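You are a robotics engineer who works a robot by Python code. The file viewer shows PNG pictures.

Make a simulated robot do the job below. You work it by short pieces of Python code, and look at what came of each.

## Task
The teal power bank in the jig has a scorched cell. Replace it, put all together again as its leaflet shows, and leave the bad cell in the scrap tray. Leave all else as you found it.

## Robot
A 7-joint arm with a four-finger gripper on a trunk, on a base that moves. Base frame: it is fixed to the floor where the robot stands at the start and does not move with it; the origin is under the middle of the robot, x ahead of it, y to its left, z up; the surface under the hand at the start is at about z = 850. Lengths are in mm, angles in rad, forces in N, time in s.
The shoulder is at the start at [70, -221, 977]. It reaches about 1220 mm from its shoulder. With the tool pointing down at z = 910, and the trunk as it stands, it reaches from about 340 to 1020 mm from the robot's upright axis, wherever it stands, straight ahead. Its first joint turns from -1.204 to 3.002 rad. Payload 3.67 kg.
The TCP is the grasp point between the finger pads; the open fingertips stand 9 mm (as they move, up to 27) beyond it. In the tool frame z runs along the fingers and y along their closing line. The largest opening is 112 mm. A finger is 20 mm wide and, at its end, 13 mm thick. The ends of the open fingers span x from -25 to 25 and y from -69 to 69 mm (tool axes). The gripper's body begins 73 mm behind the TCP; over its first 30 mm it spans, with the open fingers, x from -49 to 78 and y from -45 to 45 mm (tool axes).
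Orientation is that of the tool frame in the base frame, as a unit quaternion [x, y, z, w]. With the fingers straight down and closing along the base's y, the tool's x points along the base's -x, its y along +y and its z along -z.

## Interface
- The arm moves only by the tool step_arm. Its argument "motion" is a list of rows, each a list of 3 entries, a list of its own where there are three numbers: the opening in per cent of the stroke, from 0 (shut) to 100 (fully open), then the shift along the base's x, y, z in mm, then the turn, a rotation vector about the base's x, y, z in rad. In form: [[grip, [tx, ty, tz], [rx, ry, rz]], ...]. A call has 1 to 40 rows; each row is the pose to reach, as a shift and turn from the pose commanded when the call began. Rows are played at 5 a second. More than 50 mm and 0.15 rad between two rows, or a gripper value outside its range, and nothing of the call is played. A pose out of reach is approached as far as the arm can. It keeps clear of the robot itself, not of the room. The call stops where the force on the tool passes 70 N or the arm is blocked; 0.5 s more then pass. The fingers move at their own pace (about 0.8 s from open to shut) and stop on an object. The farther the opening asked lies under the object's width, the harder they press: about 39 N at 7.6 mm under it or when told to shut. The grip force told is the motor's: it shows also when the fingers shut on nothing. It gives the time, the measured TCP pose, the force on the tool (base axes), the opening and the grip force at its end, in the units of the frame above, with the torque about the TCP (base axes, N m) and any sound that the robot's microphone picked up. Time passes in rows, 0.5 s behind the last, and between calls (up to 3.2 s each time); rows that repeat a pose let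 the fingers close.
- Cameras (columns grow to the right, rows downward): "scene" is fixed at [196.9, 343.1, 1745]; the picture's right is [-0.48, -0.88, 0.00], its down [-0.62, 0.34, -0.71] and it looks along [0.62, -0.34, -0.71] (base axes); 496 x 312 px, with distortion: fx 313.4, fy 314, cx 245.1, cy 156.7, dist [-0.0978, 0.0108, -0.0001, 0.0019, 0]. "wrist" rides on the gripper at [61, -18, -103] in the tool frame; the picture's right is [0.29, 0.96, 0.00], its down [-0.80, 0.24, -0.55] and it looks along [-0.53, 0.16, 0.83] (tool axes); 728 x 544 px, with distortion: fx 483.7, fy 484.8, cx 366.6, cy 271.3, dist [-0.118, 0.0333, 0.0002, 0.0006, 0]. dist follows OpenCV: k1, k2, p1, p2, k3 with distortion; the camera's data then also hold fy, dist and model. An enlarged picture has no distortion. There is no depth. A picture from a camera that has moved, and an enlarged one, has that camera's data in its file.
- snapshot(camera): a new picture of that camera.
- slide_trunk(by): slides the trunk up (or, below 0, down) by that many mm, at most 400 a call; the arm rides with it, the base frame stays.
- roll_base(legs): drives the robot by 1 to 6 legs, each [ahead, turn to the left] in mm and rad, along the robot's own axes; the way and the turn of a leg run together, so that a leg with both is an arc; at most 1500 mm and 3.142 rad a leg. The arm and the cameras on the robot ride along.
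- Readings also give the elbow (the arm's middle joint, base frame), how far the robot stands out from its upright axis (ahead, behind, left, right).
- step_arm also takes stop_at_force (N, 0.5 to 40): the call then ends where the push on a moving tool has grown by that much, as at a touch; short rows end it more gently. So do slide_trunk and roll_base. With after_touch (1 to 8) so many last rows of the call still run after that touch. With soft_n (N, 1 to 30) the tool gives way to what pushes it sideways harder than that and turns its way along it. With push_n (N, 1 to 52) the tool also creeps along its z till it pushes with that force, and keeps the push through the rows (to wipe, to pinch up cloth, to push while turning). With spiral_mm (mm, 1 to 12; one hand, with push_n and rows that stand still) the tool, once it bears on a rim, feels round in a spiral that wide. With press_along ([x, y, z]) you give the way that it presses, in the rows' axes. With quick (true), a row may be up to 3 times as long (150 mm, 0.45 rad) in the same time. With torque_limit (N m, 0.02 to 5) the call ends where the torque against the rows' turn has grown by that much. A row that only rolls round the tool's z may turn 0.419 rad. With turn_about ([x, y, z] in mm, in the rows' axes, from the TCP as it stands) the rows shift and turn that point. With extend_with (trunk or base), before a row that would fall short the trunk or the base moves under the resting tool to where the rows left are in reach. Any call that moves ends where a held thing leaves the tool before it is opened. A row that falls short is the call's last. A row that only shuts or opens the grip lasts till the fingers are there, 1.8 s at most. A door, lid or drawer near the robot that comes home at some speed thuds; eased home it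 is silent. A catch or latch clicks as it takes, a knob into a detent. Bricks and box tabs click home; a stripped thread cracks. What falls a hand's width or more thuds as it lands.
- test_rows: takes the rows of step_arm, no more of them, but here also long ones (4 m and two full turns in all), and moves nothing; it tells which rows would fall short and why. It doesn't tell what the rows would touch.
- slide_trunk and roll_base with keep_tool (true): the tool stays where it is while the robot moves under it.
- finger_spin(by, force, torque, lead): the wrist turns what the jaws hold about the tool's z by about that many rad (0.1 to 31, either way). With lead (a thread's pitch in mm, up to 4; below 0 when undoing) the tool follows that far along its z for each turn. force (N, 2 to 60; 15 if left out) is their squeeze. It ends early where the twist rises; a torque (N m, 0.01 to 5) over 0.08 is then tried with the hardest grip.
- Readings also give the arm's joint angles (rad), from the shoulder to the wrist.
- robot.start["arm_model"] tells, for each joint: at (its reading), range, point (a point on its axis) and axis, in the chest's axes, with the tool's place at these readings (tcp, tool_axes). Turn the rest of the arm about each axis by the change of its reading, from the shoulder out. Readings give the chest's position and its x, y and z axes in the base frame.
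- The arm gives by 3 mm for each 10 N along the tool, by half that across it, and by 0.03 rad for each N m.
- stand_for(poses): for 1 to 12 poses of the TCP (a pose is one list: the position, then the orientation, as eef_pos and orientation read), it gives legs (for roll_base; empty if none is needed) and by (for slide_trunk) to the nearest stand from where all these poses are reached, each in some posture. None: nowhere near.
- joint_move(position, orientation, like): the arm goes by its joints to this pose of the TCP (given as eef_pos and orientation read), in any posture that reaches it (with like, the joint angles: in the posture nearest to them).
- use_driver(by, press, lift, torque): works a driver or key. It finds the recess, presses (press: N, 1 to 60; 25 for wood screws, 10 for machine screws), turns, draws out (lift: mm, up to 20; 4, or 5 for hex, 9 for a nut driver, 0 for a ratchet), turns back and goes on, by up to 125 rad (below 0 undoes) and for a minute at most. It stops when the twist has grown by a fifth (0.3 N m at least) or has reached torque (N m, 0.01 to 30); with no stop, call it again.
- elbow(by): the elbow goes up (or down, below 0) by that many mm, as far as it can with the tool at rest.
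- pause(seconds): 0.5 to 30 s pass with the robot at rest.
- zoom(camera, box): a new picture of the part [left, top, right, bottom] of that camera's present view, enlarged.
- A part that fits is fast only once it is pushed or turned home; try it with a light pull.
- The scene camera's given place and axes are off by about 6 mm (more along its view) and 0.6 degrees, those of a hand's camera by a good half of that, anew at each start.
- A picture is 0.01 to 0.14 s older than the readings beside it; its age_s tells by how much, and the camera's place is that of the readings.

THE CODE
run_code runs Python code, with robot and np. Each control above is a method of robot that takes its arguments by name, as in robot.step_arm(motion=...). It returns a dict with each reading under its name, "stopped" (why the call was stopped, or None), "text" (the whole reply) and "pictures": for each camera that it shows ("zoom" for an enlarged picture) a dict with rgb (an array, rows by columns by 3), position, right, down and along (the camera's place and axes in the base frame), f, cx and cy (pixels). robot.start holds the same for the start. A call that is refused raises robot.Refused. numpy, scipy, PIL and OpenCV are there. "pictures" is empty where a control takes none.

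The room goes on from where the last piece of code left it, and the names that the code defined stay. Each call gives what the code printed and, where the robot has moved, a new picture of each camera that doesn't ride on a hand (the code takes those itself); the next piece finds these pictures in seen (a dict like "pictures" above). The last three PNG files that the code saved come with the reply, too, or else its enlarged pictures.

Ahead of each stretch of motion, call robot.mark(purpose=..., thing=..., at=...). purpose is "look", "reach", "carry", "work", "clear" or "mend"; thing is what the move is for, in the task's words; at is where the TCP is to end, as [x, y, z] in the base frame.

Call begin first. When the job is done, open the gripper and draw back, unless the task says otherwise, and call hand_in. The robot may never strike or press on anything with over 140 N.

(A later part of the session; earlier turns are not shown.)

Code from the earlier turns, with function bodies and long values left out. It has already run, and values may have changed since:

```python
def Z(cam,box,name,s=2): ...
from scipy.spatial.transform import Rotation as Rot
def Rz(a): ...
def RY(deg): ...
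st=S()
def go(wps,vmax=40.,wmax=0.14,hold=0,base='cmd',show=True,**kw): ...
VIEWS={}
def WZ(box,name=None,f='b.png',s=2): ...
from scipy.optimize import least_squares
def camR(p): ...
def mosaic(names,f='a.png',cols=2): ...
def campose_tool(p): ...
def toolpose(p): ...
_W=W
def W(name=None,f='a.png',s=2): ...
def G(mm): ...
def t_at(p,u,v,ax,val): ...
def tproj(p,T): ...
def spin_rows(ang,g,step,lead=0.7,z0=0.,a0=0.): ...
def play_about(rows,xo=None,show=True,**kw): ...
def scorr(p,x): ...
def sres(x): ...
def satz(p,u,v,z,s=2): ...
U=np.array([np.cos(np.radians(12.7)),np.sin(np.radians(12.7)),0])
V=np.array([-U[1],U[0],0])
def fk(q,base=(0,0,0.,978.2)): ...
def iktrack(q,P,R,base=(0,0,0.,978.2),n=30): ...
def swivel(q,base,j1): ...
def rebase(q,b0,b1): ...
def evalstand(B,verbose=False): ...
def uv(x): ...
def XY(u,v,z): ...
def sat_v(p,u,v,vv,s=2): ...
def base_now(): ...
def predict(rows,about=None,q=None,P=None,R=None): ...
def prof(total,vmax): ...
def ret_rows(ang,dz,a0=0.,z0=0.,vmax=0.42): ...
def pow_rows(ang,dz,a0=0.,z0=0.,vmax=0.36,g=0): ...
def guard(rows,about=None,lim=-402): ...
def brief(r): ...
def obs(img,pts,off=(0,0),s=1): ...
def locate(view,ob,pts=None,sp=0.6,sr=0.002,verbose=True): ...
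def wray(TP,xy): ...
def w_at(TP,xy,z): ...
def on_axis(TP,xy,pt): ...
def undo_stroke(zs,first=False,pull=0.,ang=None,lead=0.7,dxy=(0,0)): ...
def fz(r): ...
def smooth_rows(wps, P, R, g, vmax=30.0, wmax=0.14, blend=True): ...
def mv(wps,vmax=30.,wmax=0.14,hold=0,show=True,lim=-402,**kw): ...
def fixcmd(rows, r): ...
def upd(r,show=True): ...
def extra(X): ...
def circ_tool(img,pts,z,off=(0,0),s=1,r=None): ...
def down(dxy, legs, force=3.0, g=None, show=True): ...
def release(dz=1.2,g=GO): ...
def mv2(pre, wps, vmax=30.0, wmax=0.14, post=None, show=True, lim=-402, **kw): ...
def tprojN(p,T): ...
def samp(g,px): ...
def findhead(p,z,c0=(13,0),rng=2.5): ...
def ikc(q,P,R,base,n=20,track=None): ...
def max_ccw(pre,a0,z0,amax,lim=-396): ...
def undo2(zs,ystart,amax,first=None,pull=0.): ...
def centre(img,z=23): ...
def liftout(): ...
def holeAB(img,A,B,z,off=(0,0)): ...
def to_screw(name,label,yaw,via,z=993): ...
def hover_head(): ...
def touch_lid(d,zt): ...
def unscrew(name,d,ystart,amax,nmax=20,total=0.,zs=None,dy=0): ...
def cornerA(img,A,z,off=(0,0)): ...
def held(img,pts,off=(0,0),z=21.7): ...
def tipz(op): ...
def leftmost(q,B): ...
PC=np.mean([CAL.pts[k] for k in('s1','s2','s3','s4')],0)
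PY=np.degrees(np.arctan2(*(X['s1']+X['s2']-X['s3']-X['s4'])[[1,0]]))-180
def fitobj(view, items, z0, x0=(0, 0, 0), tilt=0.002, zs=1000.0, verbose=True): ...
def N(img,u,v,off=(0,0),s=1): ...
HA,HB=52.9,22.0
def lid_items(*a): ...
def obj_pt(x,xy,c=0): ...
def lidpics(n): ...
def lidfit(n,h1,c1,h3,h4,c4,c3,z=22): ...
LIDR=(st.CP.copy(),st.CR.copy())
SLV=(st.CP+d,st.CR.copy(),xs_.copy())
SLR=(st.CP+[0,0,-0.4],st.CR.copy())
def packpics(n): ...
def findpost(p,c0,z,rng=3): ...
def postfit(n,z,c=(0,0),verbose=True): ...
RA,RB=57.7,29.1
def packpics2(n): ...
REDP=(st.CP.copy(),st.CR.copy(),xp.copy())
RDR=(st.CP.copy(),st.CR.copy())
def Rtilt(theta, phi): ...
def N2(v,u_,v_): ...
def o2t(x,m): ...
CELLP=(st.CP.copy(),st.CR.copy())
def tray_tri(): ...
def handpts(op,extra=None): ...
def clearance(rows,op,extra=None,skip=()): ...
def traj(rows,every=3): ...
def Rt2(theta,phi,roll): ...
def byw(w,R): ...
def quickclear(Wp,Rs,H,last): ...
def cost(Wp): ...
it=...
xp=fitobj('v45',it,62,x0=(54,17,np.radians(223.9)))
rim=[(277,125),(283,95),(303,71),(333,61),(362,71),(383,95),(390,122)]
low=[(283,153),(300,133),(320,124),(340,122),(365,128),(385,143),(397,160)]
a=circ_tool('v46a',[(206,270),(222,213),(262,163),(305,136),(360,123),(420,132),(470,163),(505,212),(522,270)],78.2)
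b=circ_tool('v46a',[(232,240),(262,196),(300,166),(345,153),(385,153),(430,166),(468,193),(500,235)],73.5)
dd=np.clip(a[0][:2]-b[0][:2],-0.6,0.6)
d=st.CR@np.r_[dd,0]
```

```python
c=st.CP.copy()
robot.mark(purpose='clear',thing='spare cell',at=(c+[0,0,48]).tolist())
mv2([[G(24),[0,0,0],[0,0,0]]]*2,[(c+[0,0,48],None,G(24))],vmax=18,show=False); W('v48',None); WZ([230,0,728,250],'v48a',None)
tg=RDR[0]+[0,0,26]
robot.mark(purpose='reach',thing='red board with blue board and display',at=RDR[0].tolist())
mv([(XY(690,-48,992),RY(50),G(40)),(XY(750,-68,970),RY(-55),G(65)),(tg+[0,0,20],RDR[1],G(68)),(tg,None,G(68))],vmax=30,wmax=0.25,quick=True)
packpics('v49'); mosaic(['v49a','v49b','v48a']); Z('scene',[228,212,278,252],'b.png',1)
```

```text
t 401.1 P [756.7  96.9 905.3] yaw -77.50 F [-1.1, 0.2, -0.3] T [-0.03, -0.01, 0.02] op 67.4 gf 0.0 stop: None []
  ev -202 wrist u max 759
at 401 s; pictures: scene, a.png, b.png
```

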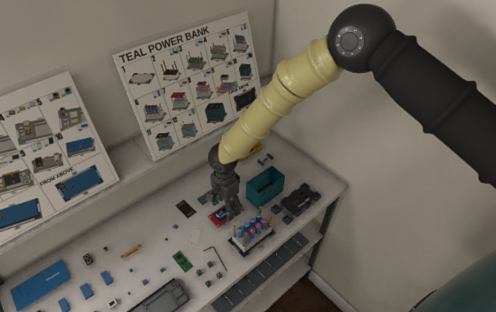

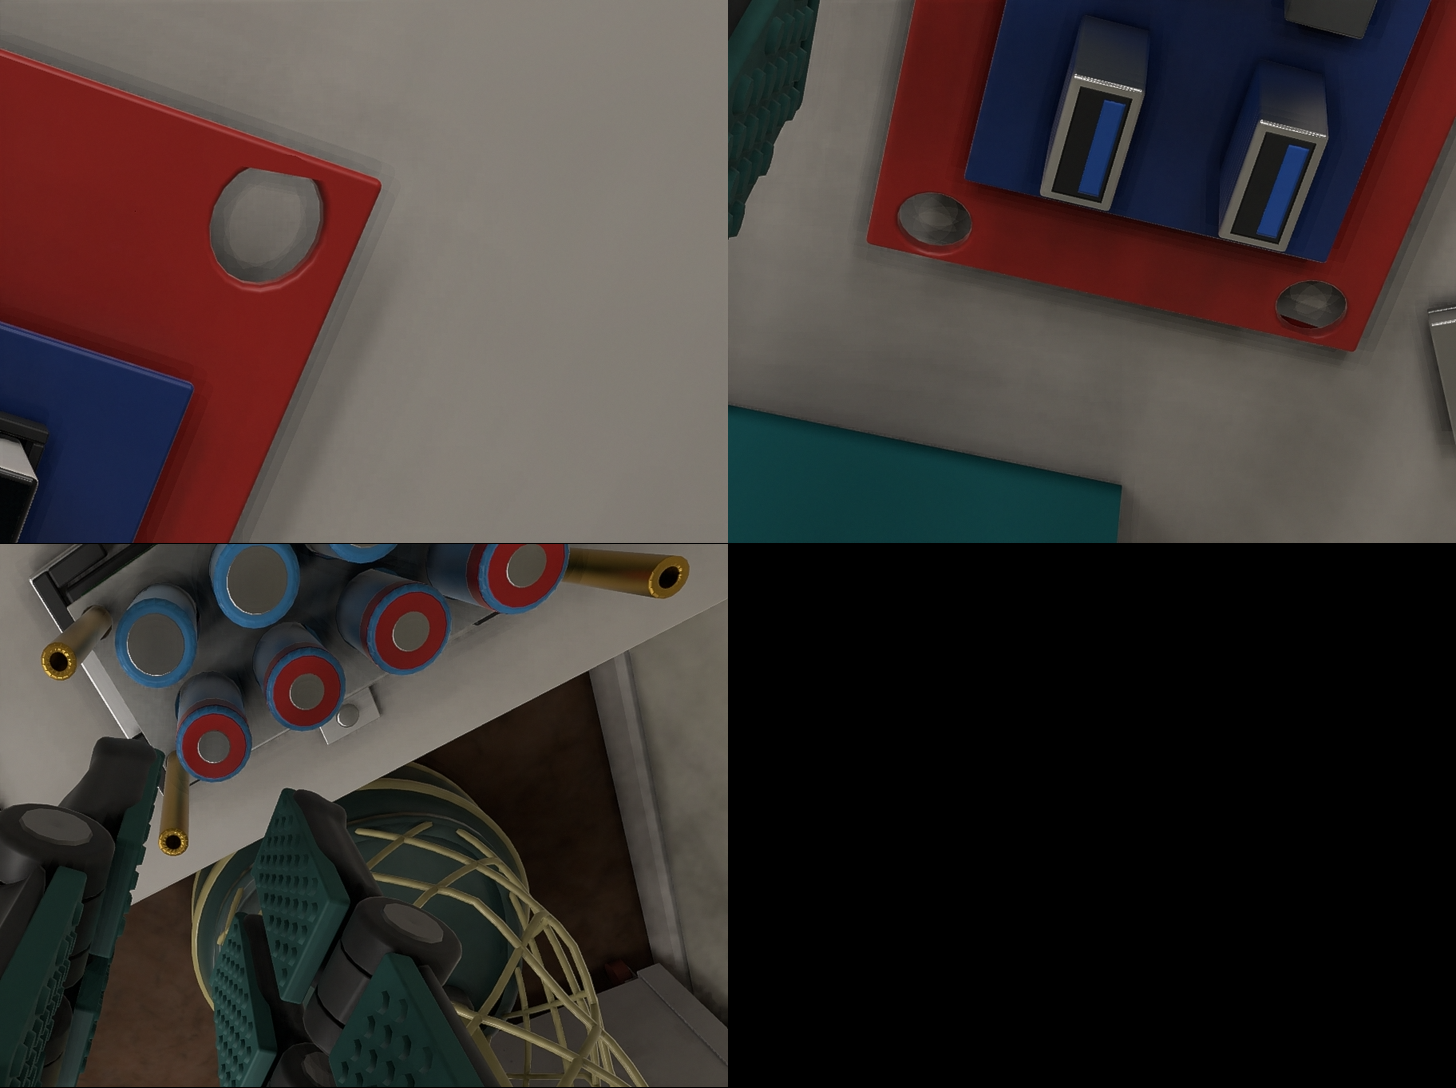

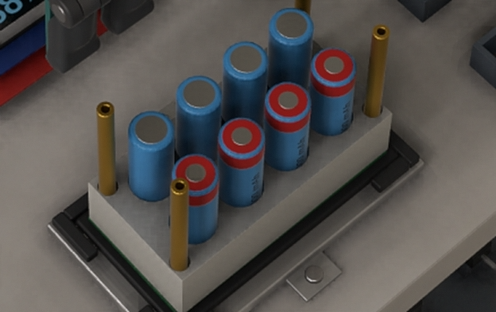

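```python
def redfit(n,c1,c3,c4,z):
    return fitobj(n,[((RA,RB,0),N(n+'a',*c1)),((-RA,-RB,0),N(n+'b',*c3,(728,0))),((-RA,RB,0),N(n+'b',*c4,(728,0)))],z)
x33=redfit('v33',(351,208),(859,229),(1335,329),21)
x=redfit('v49',(382,181),(866,243),(1355,352),46)
d=st.CR@np.r_[x[:2],x[2]-20.8]
mv2([],[(st.CP+d*[1,1,0.35],None,G(67)),(st.CP+d,None,G(64))],vmax=9,post=[G(64),G(64),G(59),G(53),G(53),G(53)])
packpics2('v50')
```

```text
obj in tool [-0.62 -0.15 20.94] turn about tool z -0.22 deg tilt [0.0003 0.0002] res [-0.3  0.7 -2.5 -0.8  3.1 -0.3]
obj in tool [ 0.18  1.03 45.42] turn about tool z -0.35 deg tilt [ 0.0016 -0.0017] res [-0.3  0.6 -2.1 -0.6  2.6 -0.3]
t 403.6 P [757.1  98.8 883.1] yaw -77.09 F [0.1, 0.1, 1.2] T [0.02, 0.0, -0.01] op 58.1 gf 22.7 stop: None ['mean force: [-0.24, -0.07, 0.46]']
  ev -196 wrist u max 758
at 404 s; pictures: scene, a.png
```

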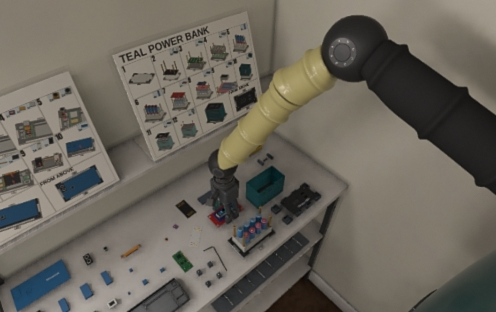

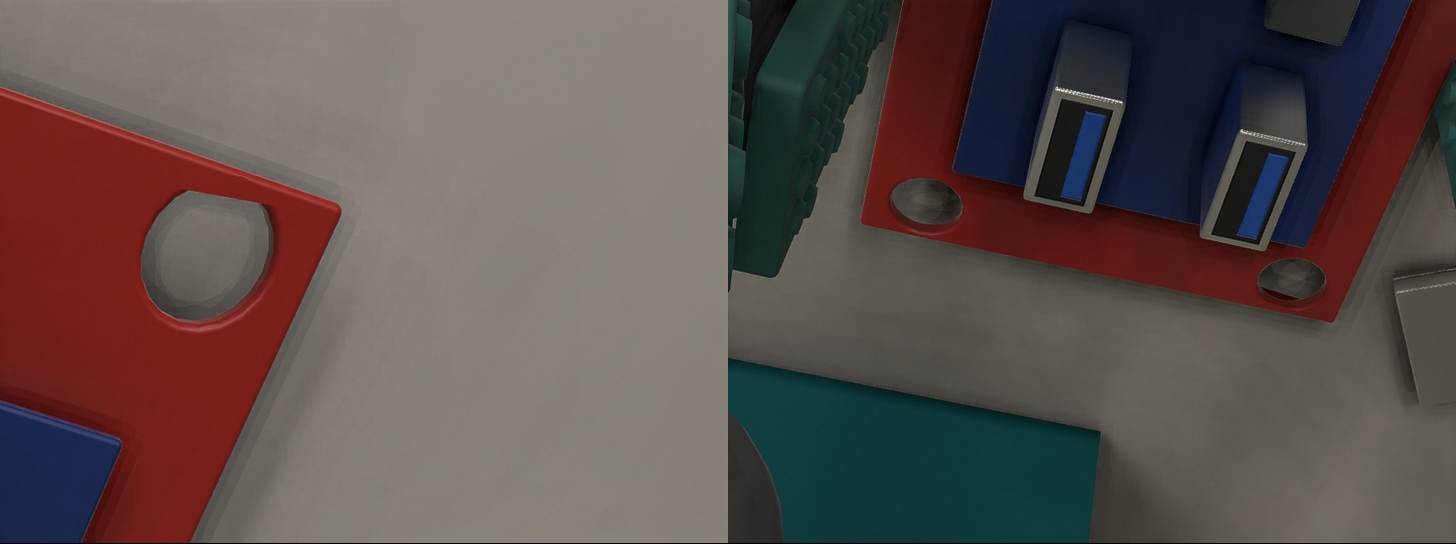

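```python
x50=redfit('v50',(343,206),(861,223),(1335,322),21); print(st.CP,RDR[0])
```

```text
obj in tool [-0.72 -0.11 22.21] turn about tool z -0.23 deg tilt [ 0.0017 -0.0017] res [-0.3  0.6 -2.  -0.8  2.5 -0.1]
[756.93777022  98.29852389 881.49940859] [755.9738455   97.89297685 880.12069091]
at 404 s; pictures: none, as the robot has not moved
```

```python
robot.mark(purpose='carry',thing='red board with blue board and display',at=REDP[0].tolist())
c=st.CP.copy(); tg=np.r_[REDP[0][:2],976.5]
mv([(c+[0,0,12],None,None),(c+[0,0,60]-U*5,None,None),(XY(725,-72,984),None,None),(XY(660,-75,990),REDP[1],None),(tg+[0,0,9],None,None),(tg,None,None)],vmax=24)
def holepics(n):
    W(n,None); WZ([470,30,560,98],n+'a',None); WZ([290,0,380,68],n+'c',None); WZ([195,285,435,440],n+'b',None); mosaic([n+'a',n+'c',n+'b'])
holepics('v51')
```

```text
t 406.1 P [636.   63.9 975.4] yaw -77.09 F [0.0, -0.4, -1.1] T [-0.01, 0.0, 0.02] op 58.1 gf 22.8 stop: None []
  ev -185 wrist u max 759
at 406 s; pictures: scene, a.png
```

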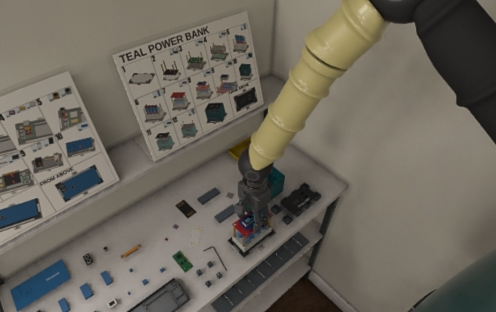

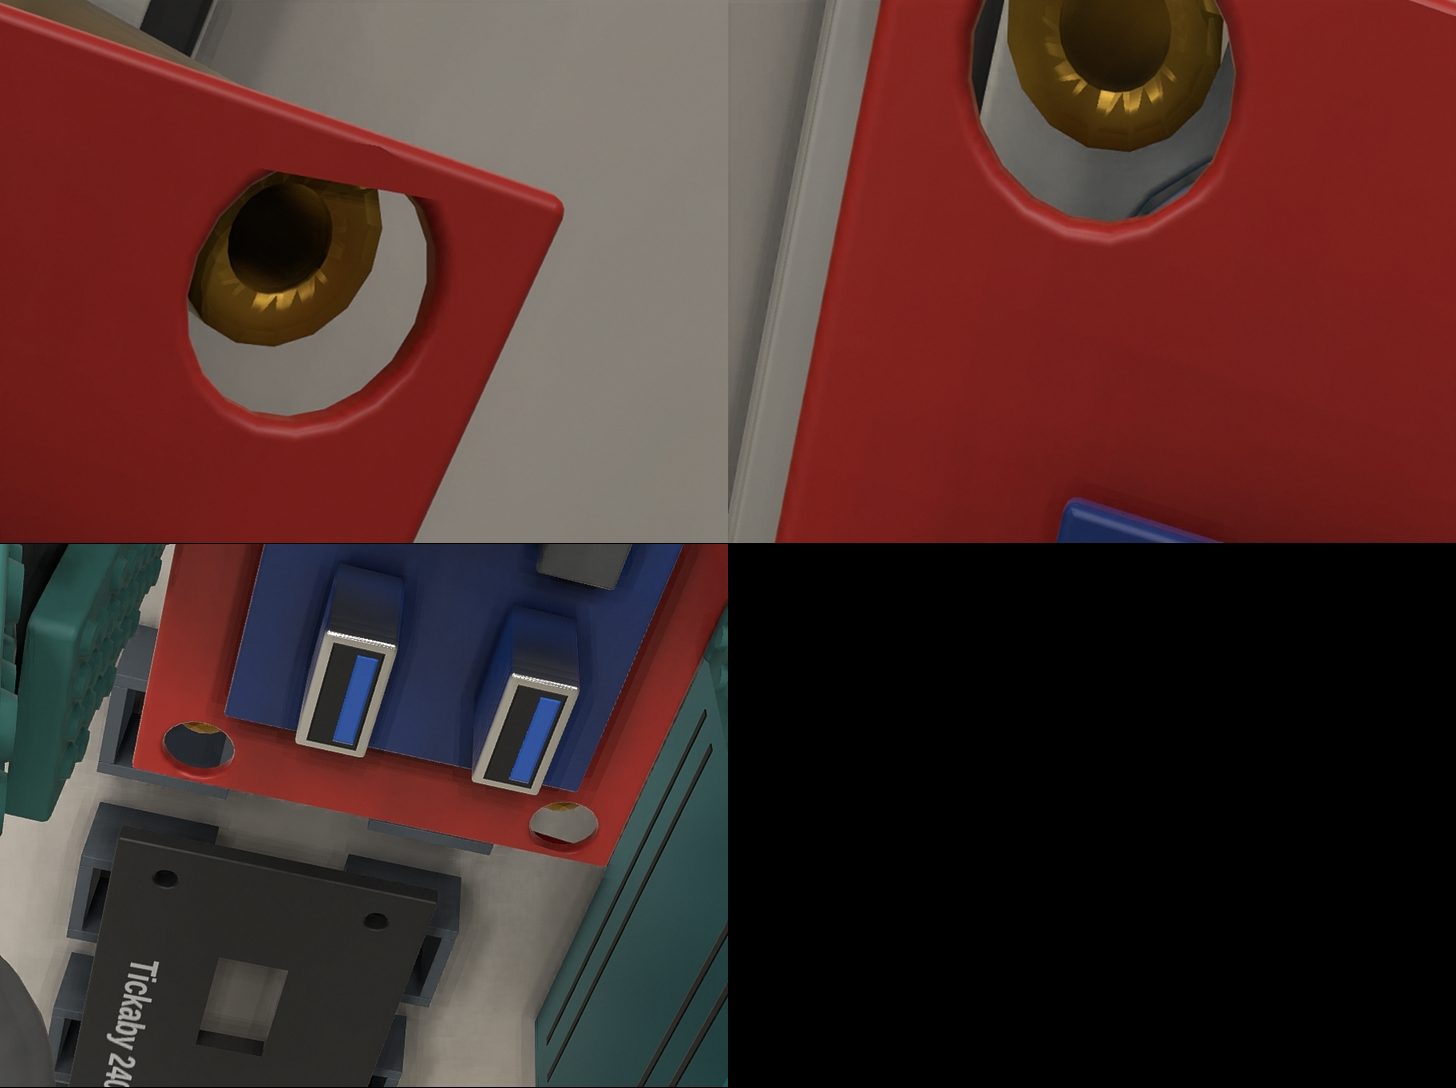

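```python
def circ3(img,pts,off=(0,0),r=None):
    Q=np.array([t_at(VIEWS[img],u-off[0],v-off[1],2,z)[:2] for u,v,z in pts])
    so=least_squares(lambda x:np.r_[np.linalg.norm(Q-x[:2],axis=1)-x[2],((x[2]-r)*10 if r else 0)],np.r_[Q.mean(0),3]); return so.x,so.fun.round(2)
zt_,zb_=22.6,23.5
h1,e=circ3('v51a',[(188,295,zt_),(205,225,zt_),(235,190,zt_),(427,270,zb_),(415,335,zb_),(385,385,zb_),(280,415,zb_),(222,395,zb_)]); print(h1,e)
h2,e=circ3('v51c',[(972,70,zt_),(985,140,zb_),(1040,205,zb_),(1105,225,zb_),(1175,205,zb_),(1220,150,zt_),(1236,75,zt_),(1225,15,zt_)],(728,0)); print(h2,e)
def postpair(n,p1,p2,z0=28):
    f=lambda z:np.linalg.norm(t_at(VIEWS[n+'a'],*p1,2,z)-t_at(VIEWS[n+'c'],p2[0]-728,p2[1],2,z))-44.0
    z=z0-f(z0)/(f(z0+1)-f(z0)); return z
z=postpair('v51',(280,237),(1114,33)); print(z,np.mean([st.P[2],campose_tool(VIEWS['v51'])[0][2],st.CP[2]+0.5])-948.1)
for zz in(z,28.3):
    a=t_at(VIEWS['v51a'],280,237,2,zz); b=t_at(VIEWS['v51c'],1114-728,33,2,zz); print(zz,a.round(2),b.round(2),(a[:2]-h1[:2]).round(2),(b[:2]-h2[:2]).round(2))
print('hole pair',np.linalg.norm(h1[:2]-h2[:2]))
```

```text
[52.27019328 22.02022385  4.25042078] [-0.11  0.11  0.06 -0.23  0.02  0.29 -0.09 -0.06  0.  ]
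[ 52.10423577 -21.90537024   4.12385453] [-0.08  0.07  0.03 -0.01 -0.   -0.05 -0.01  0.05  0.  ]
28.023754972924234 27.48739216198851
28.023754972924234 [53.03 21.92 28.02] [ 53.01 -22.08  28.02] [ 0.76 -0.1 ] [ 0.9  -0.17]
28.3 [53.01 22.   28.3 ] [ 52.99 -22.09  28.3 ] [ 0.74 -0.02] [ 0.88 -0.18]
hole pair 43.92590758835984
at 406 s; pictures: none, as the robot has not moved
```

```python
def down2(dxy,dyaw,legs,force=3.,g=None,show=True):
    g=st.g if g is None else g; rot=[0,0,float(np.radians(dyaw))]; rows=[[g,[dxy[0],dxy[1],0],rot]]; z0=0
    for z,stp in legs:
        n=max(1,int(np.ceil(abs(z-z0)/stp)))
        rows+=[[g,[dxy[0],dxy[1],-(z0+(z-z0)*i/n)],rot] for i in range(1,n+1)]; z0=z
    za=np.mean([st.P[2],campose_tool(_W(None,None))[0][2]])
    r=robot.step_arm(motion=rows,stop_at_force=force); upd(r,show); st.g=g; st.CR=Rz(rot[2])@st.CR
    if r['stopped']:
        dz=za-np.mean([st.P[2],campose_tool(_W(None,None))[0][2]]); print('  went down',round(dz,2)); st.CP=st.CP+[dxy[0],dxy[1],-dz]
    else: st.CP=st.CP+rows[-1][1]
    return r
robot.mark(purpose='work',thing='red board with blue board and display',at=REDP[0].tolist())
r=down2(st.CR@[0.85,-0.25,0],-0.18,[(3,1.5),(7,0.8),(21,3),(27,1.0)],force=3.5)
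packpics2('v52'); xp=postfit('v52',3)
```

```text
t 410.3 P [635.7  64.6 951.4] yaw -77.66 F [0.5, 0.5, 0.5] T [0.01, 0.0, -0.01] op 58.1 gf 22.9 stop: stopped in row 19: the force on the tool changed by as much as was asked; the commanded pose now lies on the row's line, as far along as the tool got []
  went down 23.36
[289.4 311.4] 128; [166.4 322.1] 152; [569.4 401.7] 142; obj in tool [-0.6  -0.09  4.02] turn about tool z -0.23 deg tilt [ 0.0015 -0.0014] res [-0.1  0.1 -0.2 -0.3  0.4  0.3]
at 410 s; pictures: scene, a.png
```

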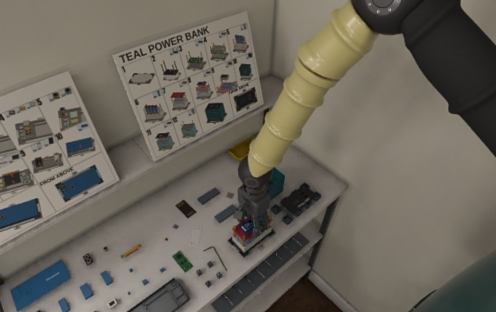

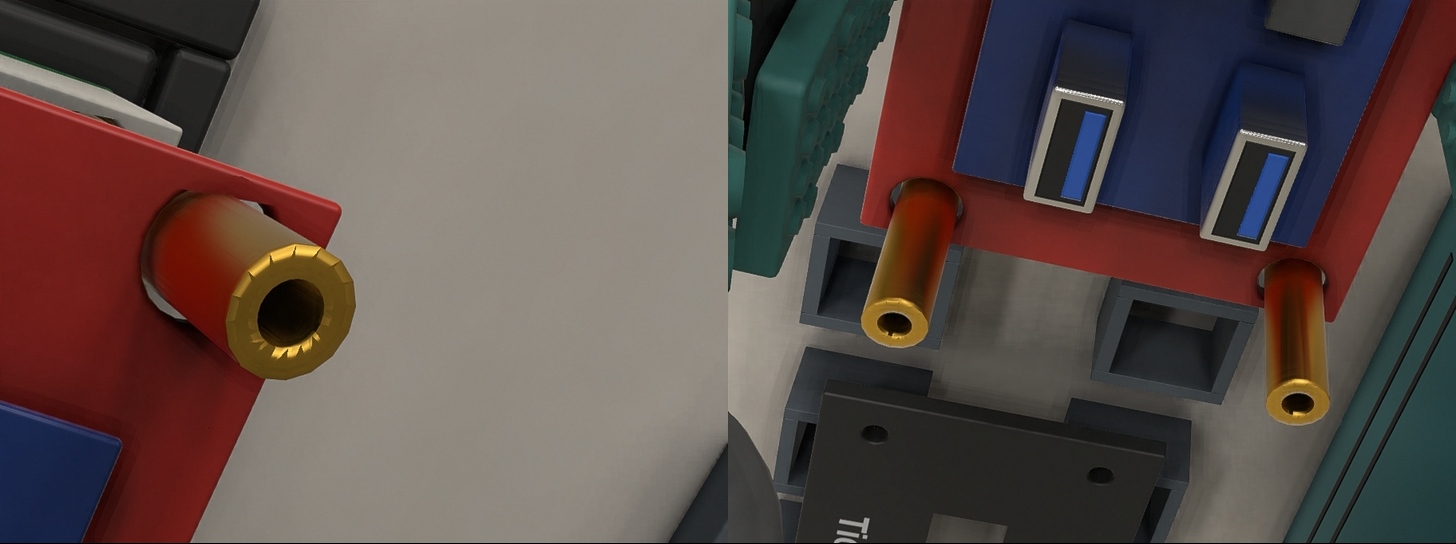

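```python
c=st.CP.copy()
robot.mark(purpose='clear',thing='red board',at=(c+[0,0,35]).tolist())
mv2([[st.g,[0,0,-0.4],[0,0,0]],[G(68),[0,0,-0.4],[0,0,0]],[G(68),[0,0,-0.4],[0,0,0]]],[(c+[0,0,28],None,G(72))],vmax=16,show=False); packpics('v53')
tg=SLR[0]+[0,0,36]
robot.mark(purpose='reach',thing='teal sleeve',at=SLR[0].tolist())
mv([(XY(650,-100,992),None,G(78)),(XY(730,-220,988),SLR[1],None),(tg,None,None)],vmax=30)
W('v54',None); WZ([450,10,600,122],'v54a',None); WZ([215,270,435,400],'v54b',None); mosaic(['v53a','v53b','v54a','v54b'])
```

```text
t 414.1 P [767.6 -60.8 968.2] yaw -77.66 F [0.1, 0.2, -0.5] T [-0.01, -0.01, -0.02] op 77.5 gf 0.0 stop: None []
  ev -316 wrist u max 734
at 414 s; pictures: scene, a.png
```

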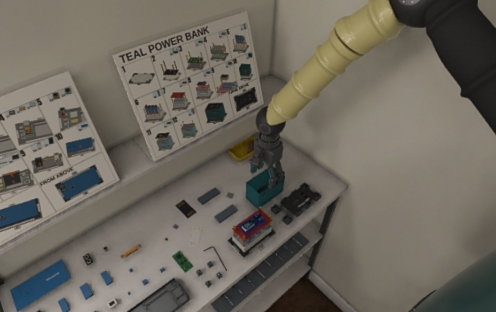

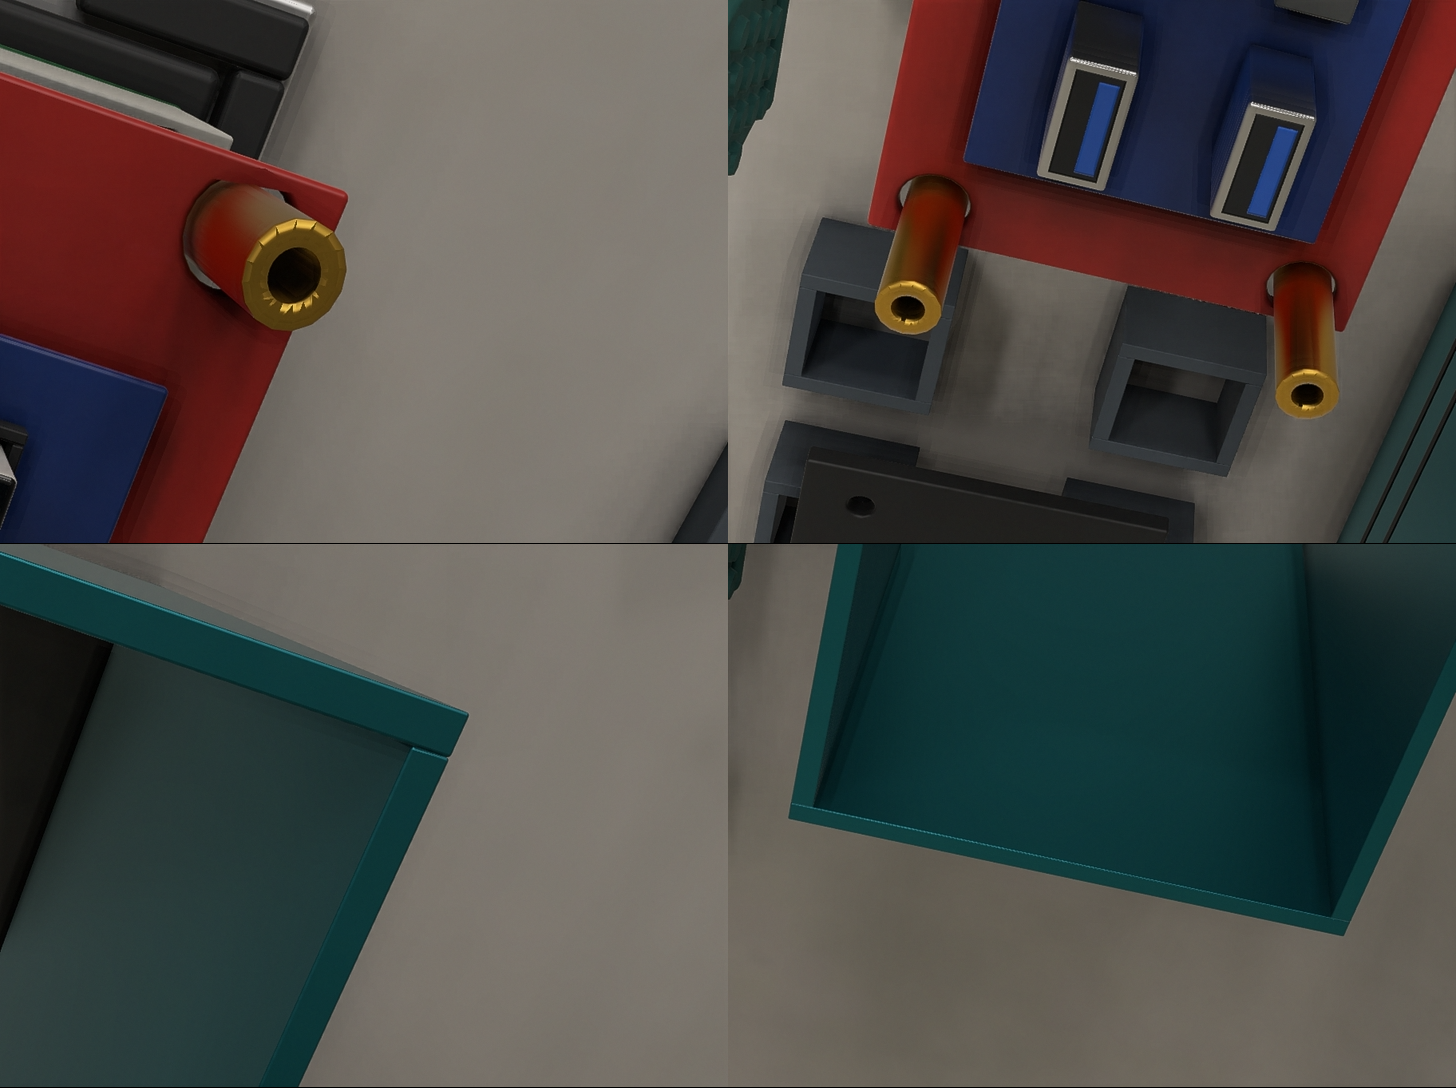

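```python
SA,SB=61.5,32.7
def slvfit(n,c1,c3,c4,z,off=((0,0),(728,0))):
    return fitobj(n,[((SA,SB,0),N(n+'a',*c1,off[0])),((-SA,-SB,0),N(n+'b',*c3,off[1])),((-SA,SB,0),N(n+'b',*c4,off[1]))],z)
x=slvfit('v54',(469,714),(788,818),(1344,936),33,((0,544),(728,544)))
d=st.CR@np.r_[x[:2],x[2]+1.7]
mv2([],[(st.CP+d*[1,1,0.3],None,G(77)),(st.CP+d,None,G(74))],vmax=16,post=[G(74),G(67),G(61),G(61),G(61)])
robot.mark(purpose='carry',thing='teal sleeve',at=SLV[0].tolist())
c=st.CP.copy(); tg=np.r_[PC[:2],1021]+[0.2,-0.5,0]
mv([(c+[0,0,30],None,None),(c+[0,0,95]+V*5-U*5,None,None),(XY(700,-170,1049),None,None),(XY(640,-85,1049),RY(PY),None),(tg+[0,0,22],None,None),(tg,None,None)],vmax=28)
W('v55',None); WZ([500,0,728,170],'v55a',None); WZ([180,320,460,460],'v55b',None); WZ([240,0,520,300],'v55c',None); mosaic(['v55a','v55b','v55c','v55'])
```

```text
obj in tool [-1.65  0.48 32.25] turn about tool z -0.20 deg tilt [ 0.001  -0.0022] res [ 0.1 -0.1  0.4  0.1 -0.5  0.1]
t 416.6 P [768.9 -61.9 936.4] yaw -77.34 F [0.6, 0.4, 1.1] T [0.18, 0.1, -0.02] op 66.0 gf 22.4 stop: None ['mean force: [-0.25, 0.01, 0.57]']
  ev -314 wrist u max 735
t 419.6 P [ 636.2   65.8 1020.1] yaw -77.34 F [0.2, 0.1, -1.1] T [-0.01, -0.06, 0.02] op 66.0 gf 22.7 stop: None []
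  ev -195 wrist u max 735
at 420 s; pictures: scene, a.png
```

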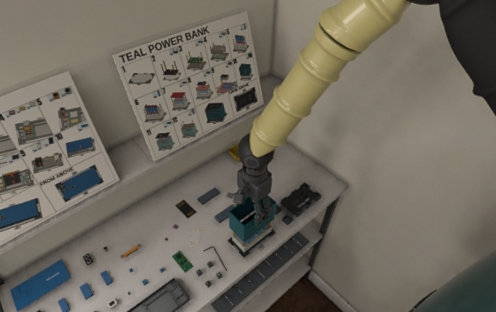

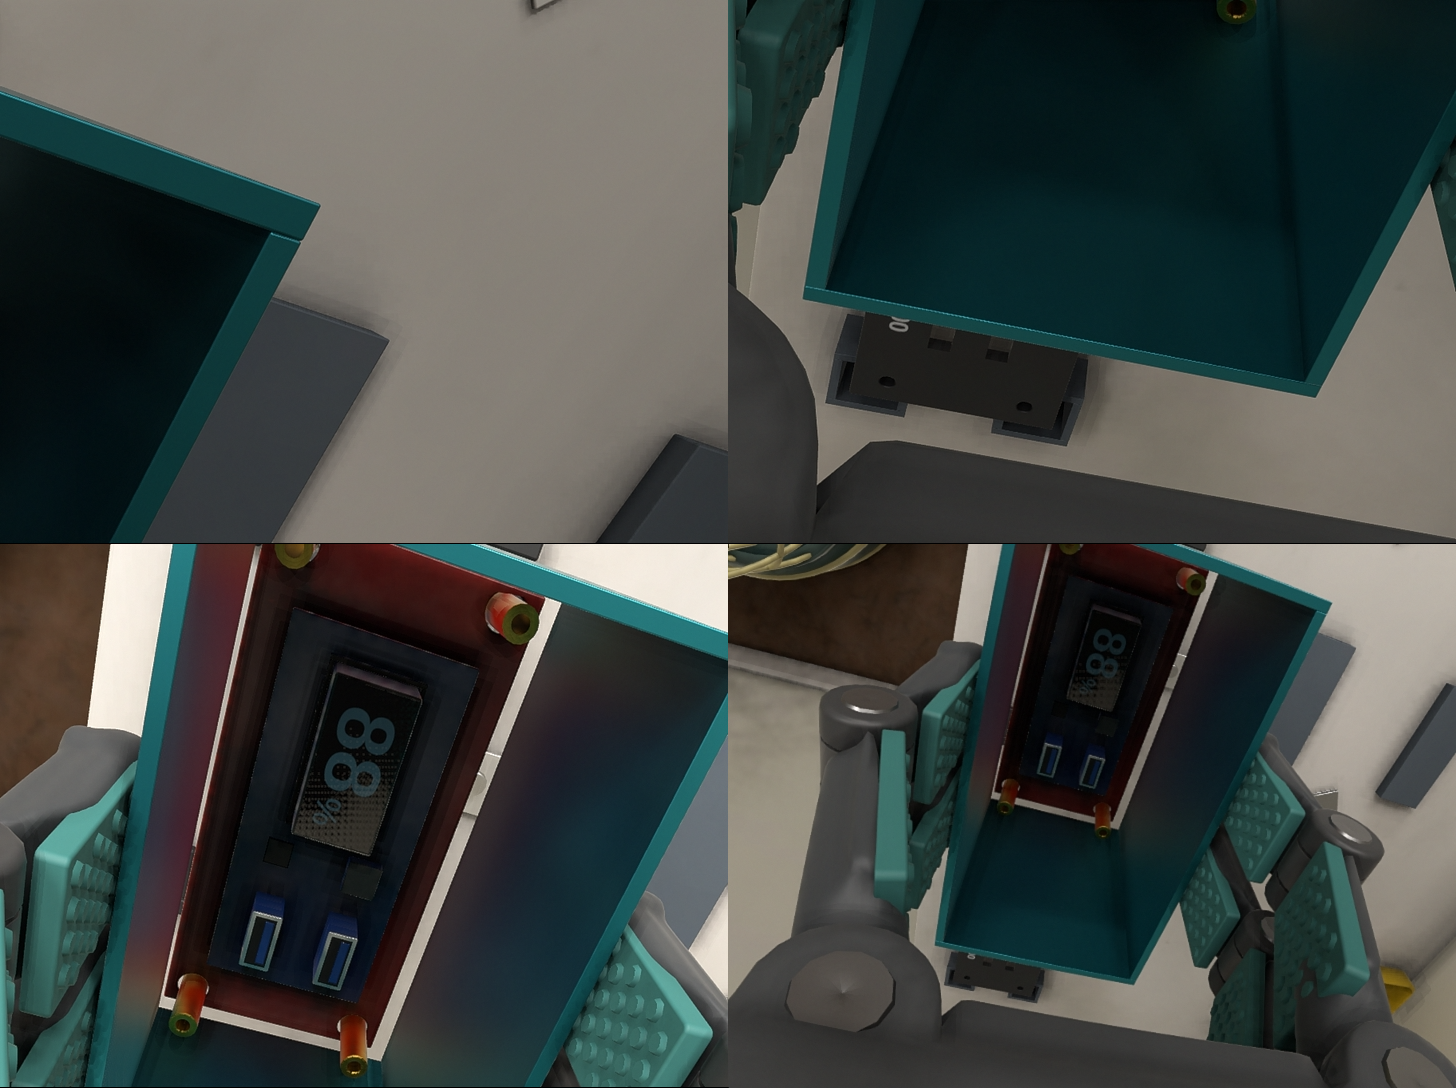

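```python
xs_=slvfit('v55',(321,205),(803,299),(1315,397),-1.7)
xp=fitobj('v55',[((HA,HB,0),N('v55c',520,623,(0,544))),((-HA,-HB,0),N('v55c',184,1023,(0,544))),((-HA,HB,0),N('v55c',354,1066,(0,544)))],72)
print('bottom inner in post frame',[obj_pt(xp,N('v55c',*q,(0,544)),xs_[2]+85.5-xp[2]).round(2) for q in((158,1008),(383,1061),(560,603),(256,548))])
dd=xp[:2]-xs_[:2]; print(dd,np.degrees(xp[3]-xs_[3]))
robot.mark(purpose='work',thing='teal sleeve',at=SLV[0].tolist())
r=down2(st.CR@np.r_[dd,0],0,[(4,2),(10,1.5),(40,5),(46,2),(68,5),(78,1.2)],force=4)
print(st.CP,SLV[0])
W('v56',None); WZ([500,0,728,170],'v56a',None); WZ([180,320,460,460],'v56b',None); mosaic(['v56a','v56b']); Z('scene',[222,205,292,260],'b.png')
```

```text
obj in tool [ 0.13 -0.1  -0.94] turn about tool z 0.02 deg tilt [ 0.001  -0.0015] res [-0.1  0.1 -0.4 -0.4  0.6  0.2]
obj in tool [-1.48 -0.98 72.35] turn about tool z 0.02 deg tilt [-0.0005 -0.0022] res [ 0.2  0.4 -1.3  1.   1.  -1.6]
bottom inner in post frame [array([-58.24, -29.6 ,  12.22]), array([-57.55,  31.69,  12.22]), array([57.74, 30.85, 12.22]), array([ 49.8 , -29.2 ,  12.22])]
[-1.61720333 -0.88252841] 0.005622970598719419
t 425.6 P [636.8  63.  948.2] yaw -77.34 F [0.6, -0.2, -1.2] T [0.02, -0.02, -0.02] op 66.0 gf 22.9 stop: stopped in row 27: the force on the tool changed by as much as was asked; the commanded pose now lies on the row's line, as far along as the tool got []
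  went down 73.03
[635.1967224   63.16278631 947.96703008] [634.65737969  65.40157998 945.92      ]
at 426 s; pictures: scene, a.png, b.png
```

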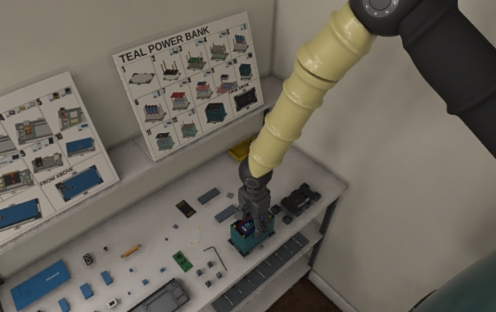

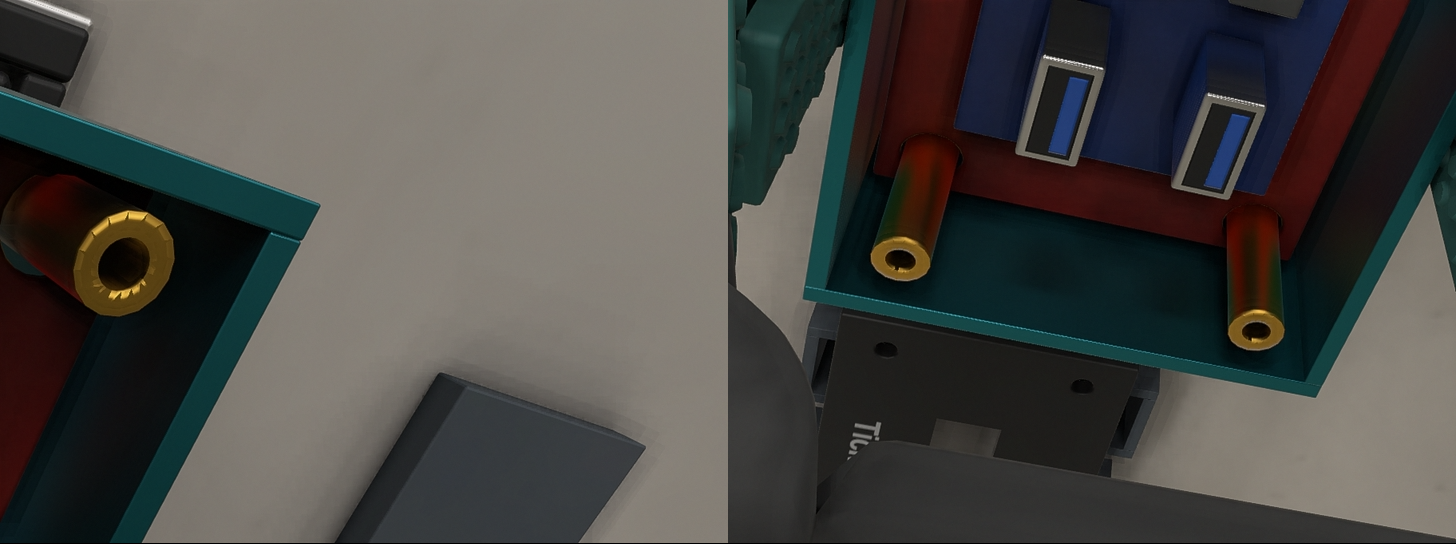

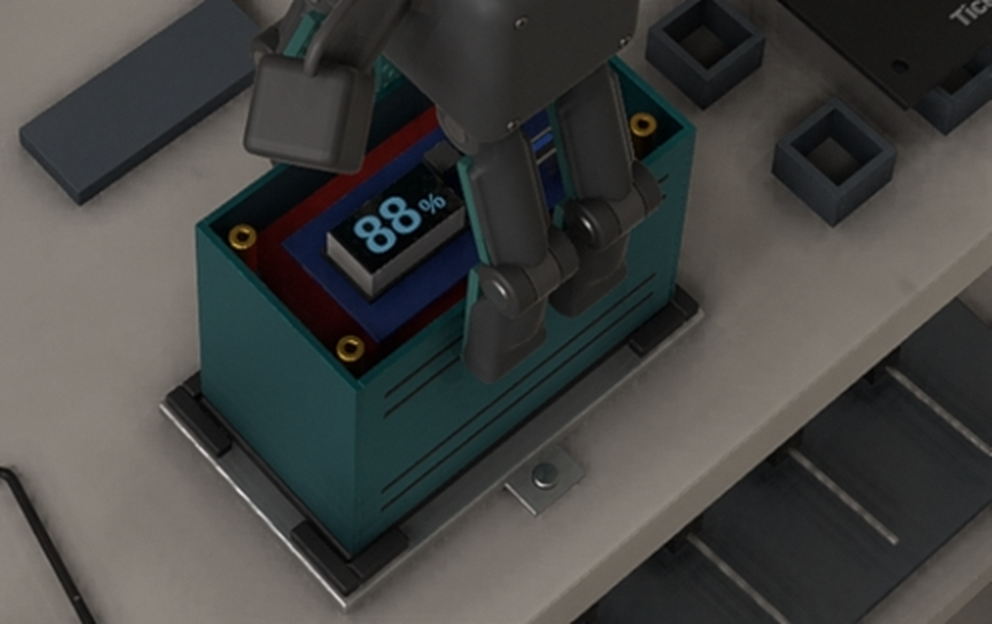

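```python
xp=fitobj('v56',[((HA,HB,0),N('v56a',124,263)),((-HA,-HB,0),N('v56b',900.5,258.5,(728,0))),((-HA,HB,0),N('v56b',1256,330,(728,0)))],-1)
print((xp-xs_)[:3].round(2),np.degrees(xp[3]-xs_[3]))
```

```text
obj in tool [ 1.56 -0.49 -0.63] turn about tool z 0.13 deg tilt [ 0.0007 -0.0042] res [-0.1  0.1 -0.4 -0.2  0.5  0.1]
[ 1.42 -0.39  0.31] 0.11155884374718038
at 426 s; pictures: none, as the robot has not moved
```

```python
d=st.CR@np.array([1.3,-0.35,0]); c=st.CP.copy()
go([(c+d*0.5,None,None),(c+d,None,None),(c+d+[0,0,-0.6],None,None),(c+d+[0,0,-1.2],None,None)],hold=1)
W('v57',None); WZ([500,0,728,170],'v57a',None); WZ([180,320,460,460],'v57b',None); mosaic(['v57a','v57b'])
xp=postfit('v57',-1,(0,0)); print((xp-xs_)[:3].round(2),np.degrees(xp[3]-xs_[3]))
```

```text
t 426.6 P [635.   65.3 946. ] yaw -77.34 F [-0.1, -0.3, 0.7] T [0.03, 0.03, 0.02] op 66.0 gf 22.4 stop: None []
[118.8 293.8] 138; [174.3 271.1] 137; [527.4 341.5] 128; obj in tool [-0.36  0.05 -0.86] turn about tool z 0.11 deg tilt [ 0.0006 -0.0022] res [-0.1  0.1 -0.4 -0.2  0.5  0.1]
[-0.5   0.15  0.08] 0.08924496425363564
at 427 s; pictures: scene, a.png
```

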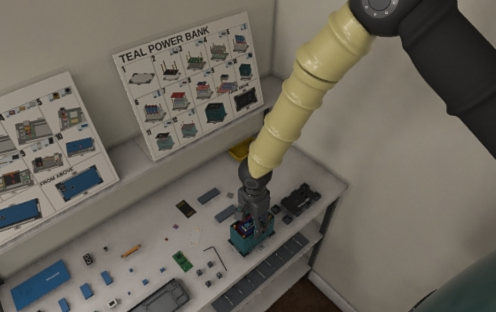

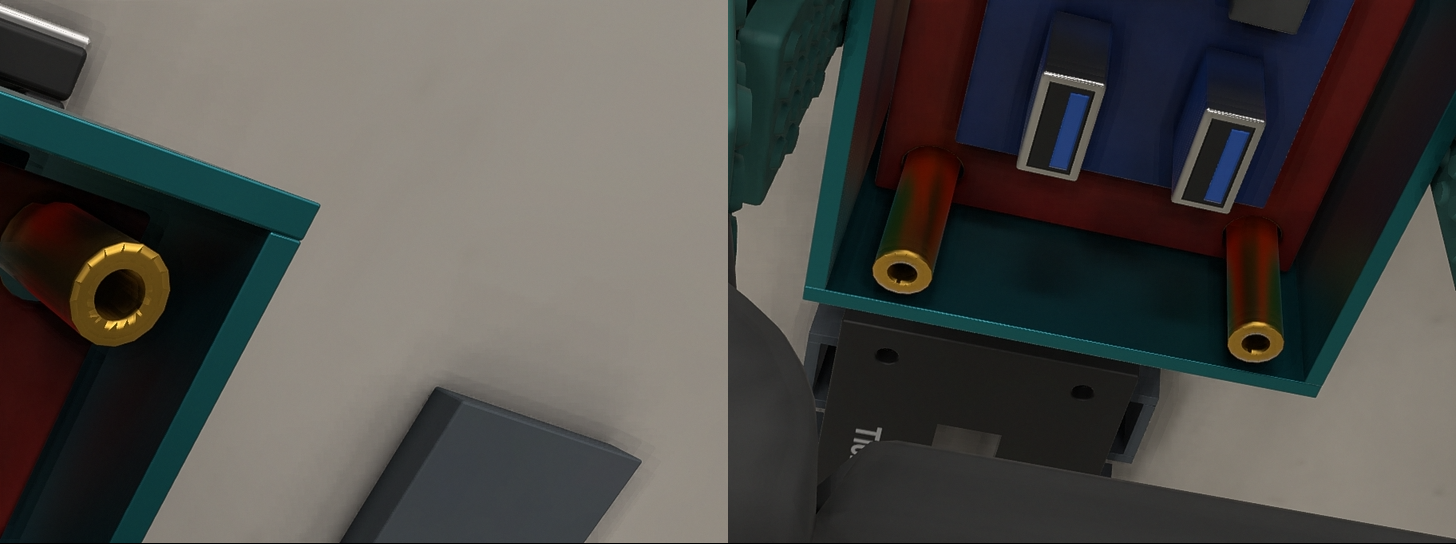

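```python
c=st.CP.copy(); d=st.CR@np.array([-0.15,0,0])
robot.mark(purpose='clear',thing='teal sleeve',at=(c+[0,0,40]).tolist())
mv2([[st.g,d.tolist(),[0,0,0]],[G(76),d.tolist(),[0,0,0]],[G(76),d.tolist(),[0,0,0]]],[(c+[0,0,38],None,G(78))],vmax=20,show=False)
packpics('v58'); xp=postfit('v58',37)
tg=LIDR[0]+[0,0,19]
robot.mark(purpose='reach',thing='lid',at=LIDR[0].tolist())
mv([(XY(634,-150,990),None,None),(XY(631,-285,965),LIDR[1],None),(tg+[0,0,15],None,G(76)),(tg,None,G(76))],vmax=30)
W('v59',None); WZ([455,10,575,100],'v59a',None); WZ([220,280,420,400],'v59b',None); mosaic(['v58a','v58b','v59a','v59b'])
```

```text
[292.7 245.7] 133; [180.9 275.3] 144; [575.5 365. ] 137; obj in tool [ 0.25  0.34 35.38] turn about tool z 0.16 deg tilt [-0.0013  0.0002] res [-0.1  0.1 -0.4 -0.3  0.6  0.2]
t 431.2 P [ 681.7 -150.6  911.9] yaw -77.25 F [-0.8, 0.7, 0.3] T [0.02, 0.0, -0.02] op 76.2 gf 0.1 stop: None []
  ev -336 wrist u max 634
at 431 s; pictures: scene, a.png
```

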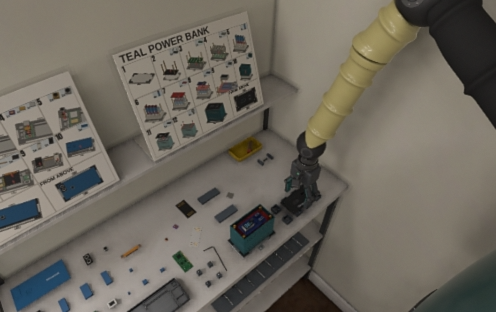

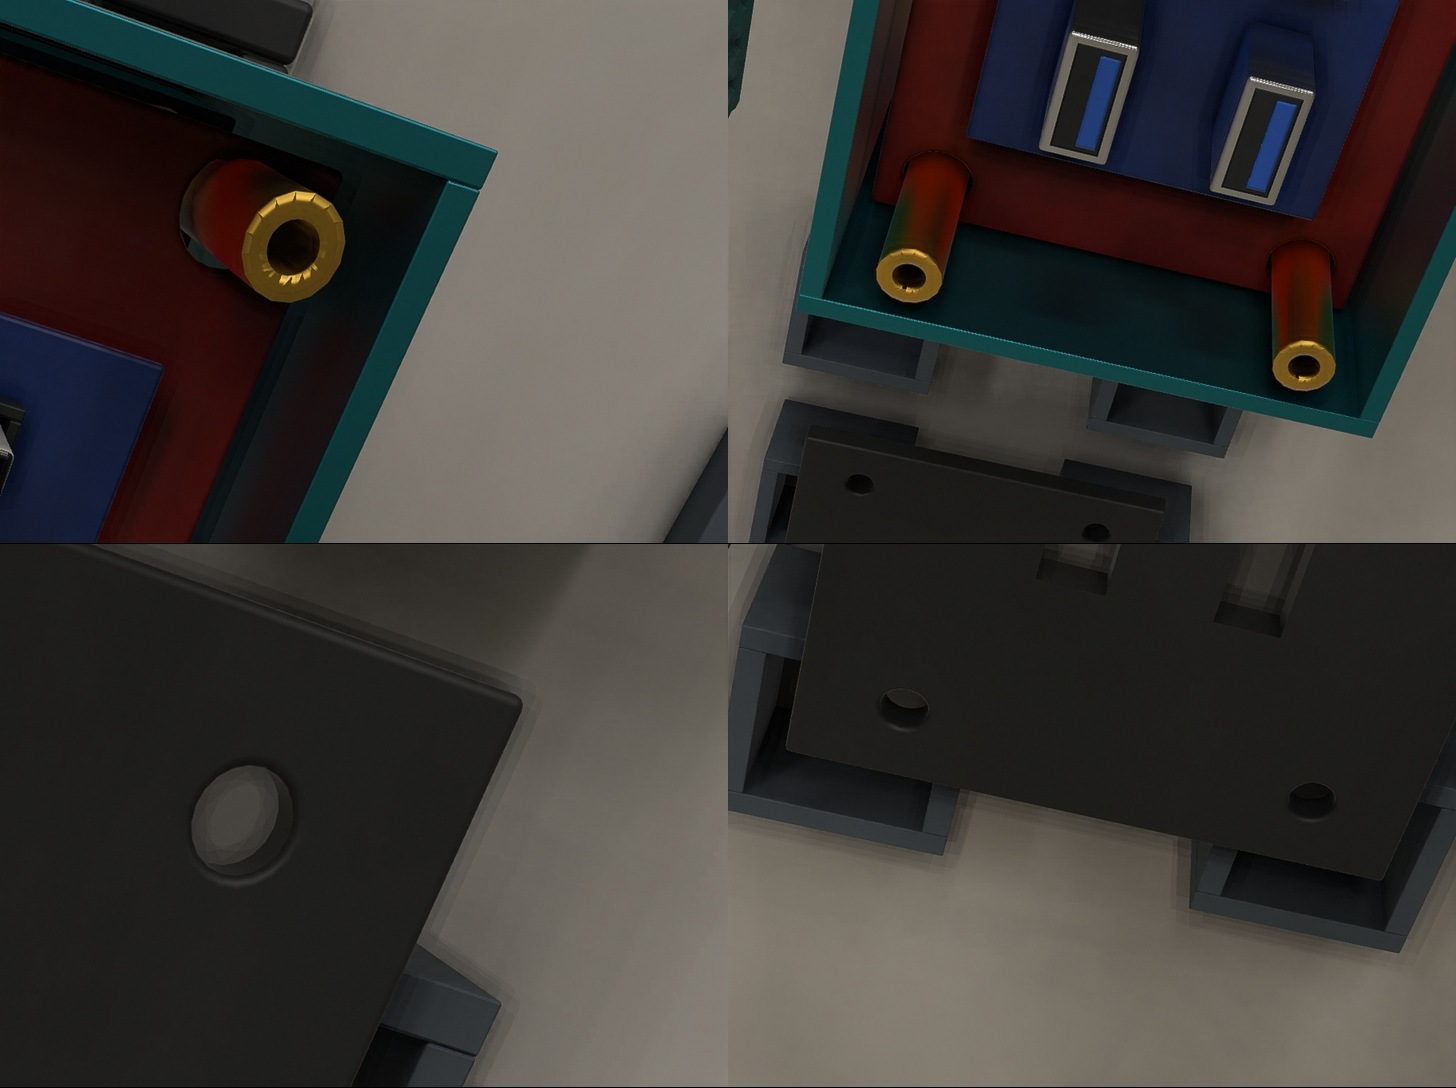

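```python
print(np.degrees(Rot.from_matrix(st.CR@RY(0).T).as_rotvec()))
mosaic(['v59','v59','v59a','v59b'],'a.png')
```

```text
[  0.          0.        -77.2457172]
at 431 s; pictures: a.png
```

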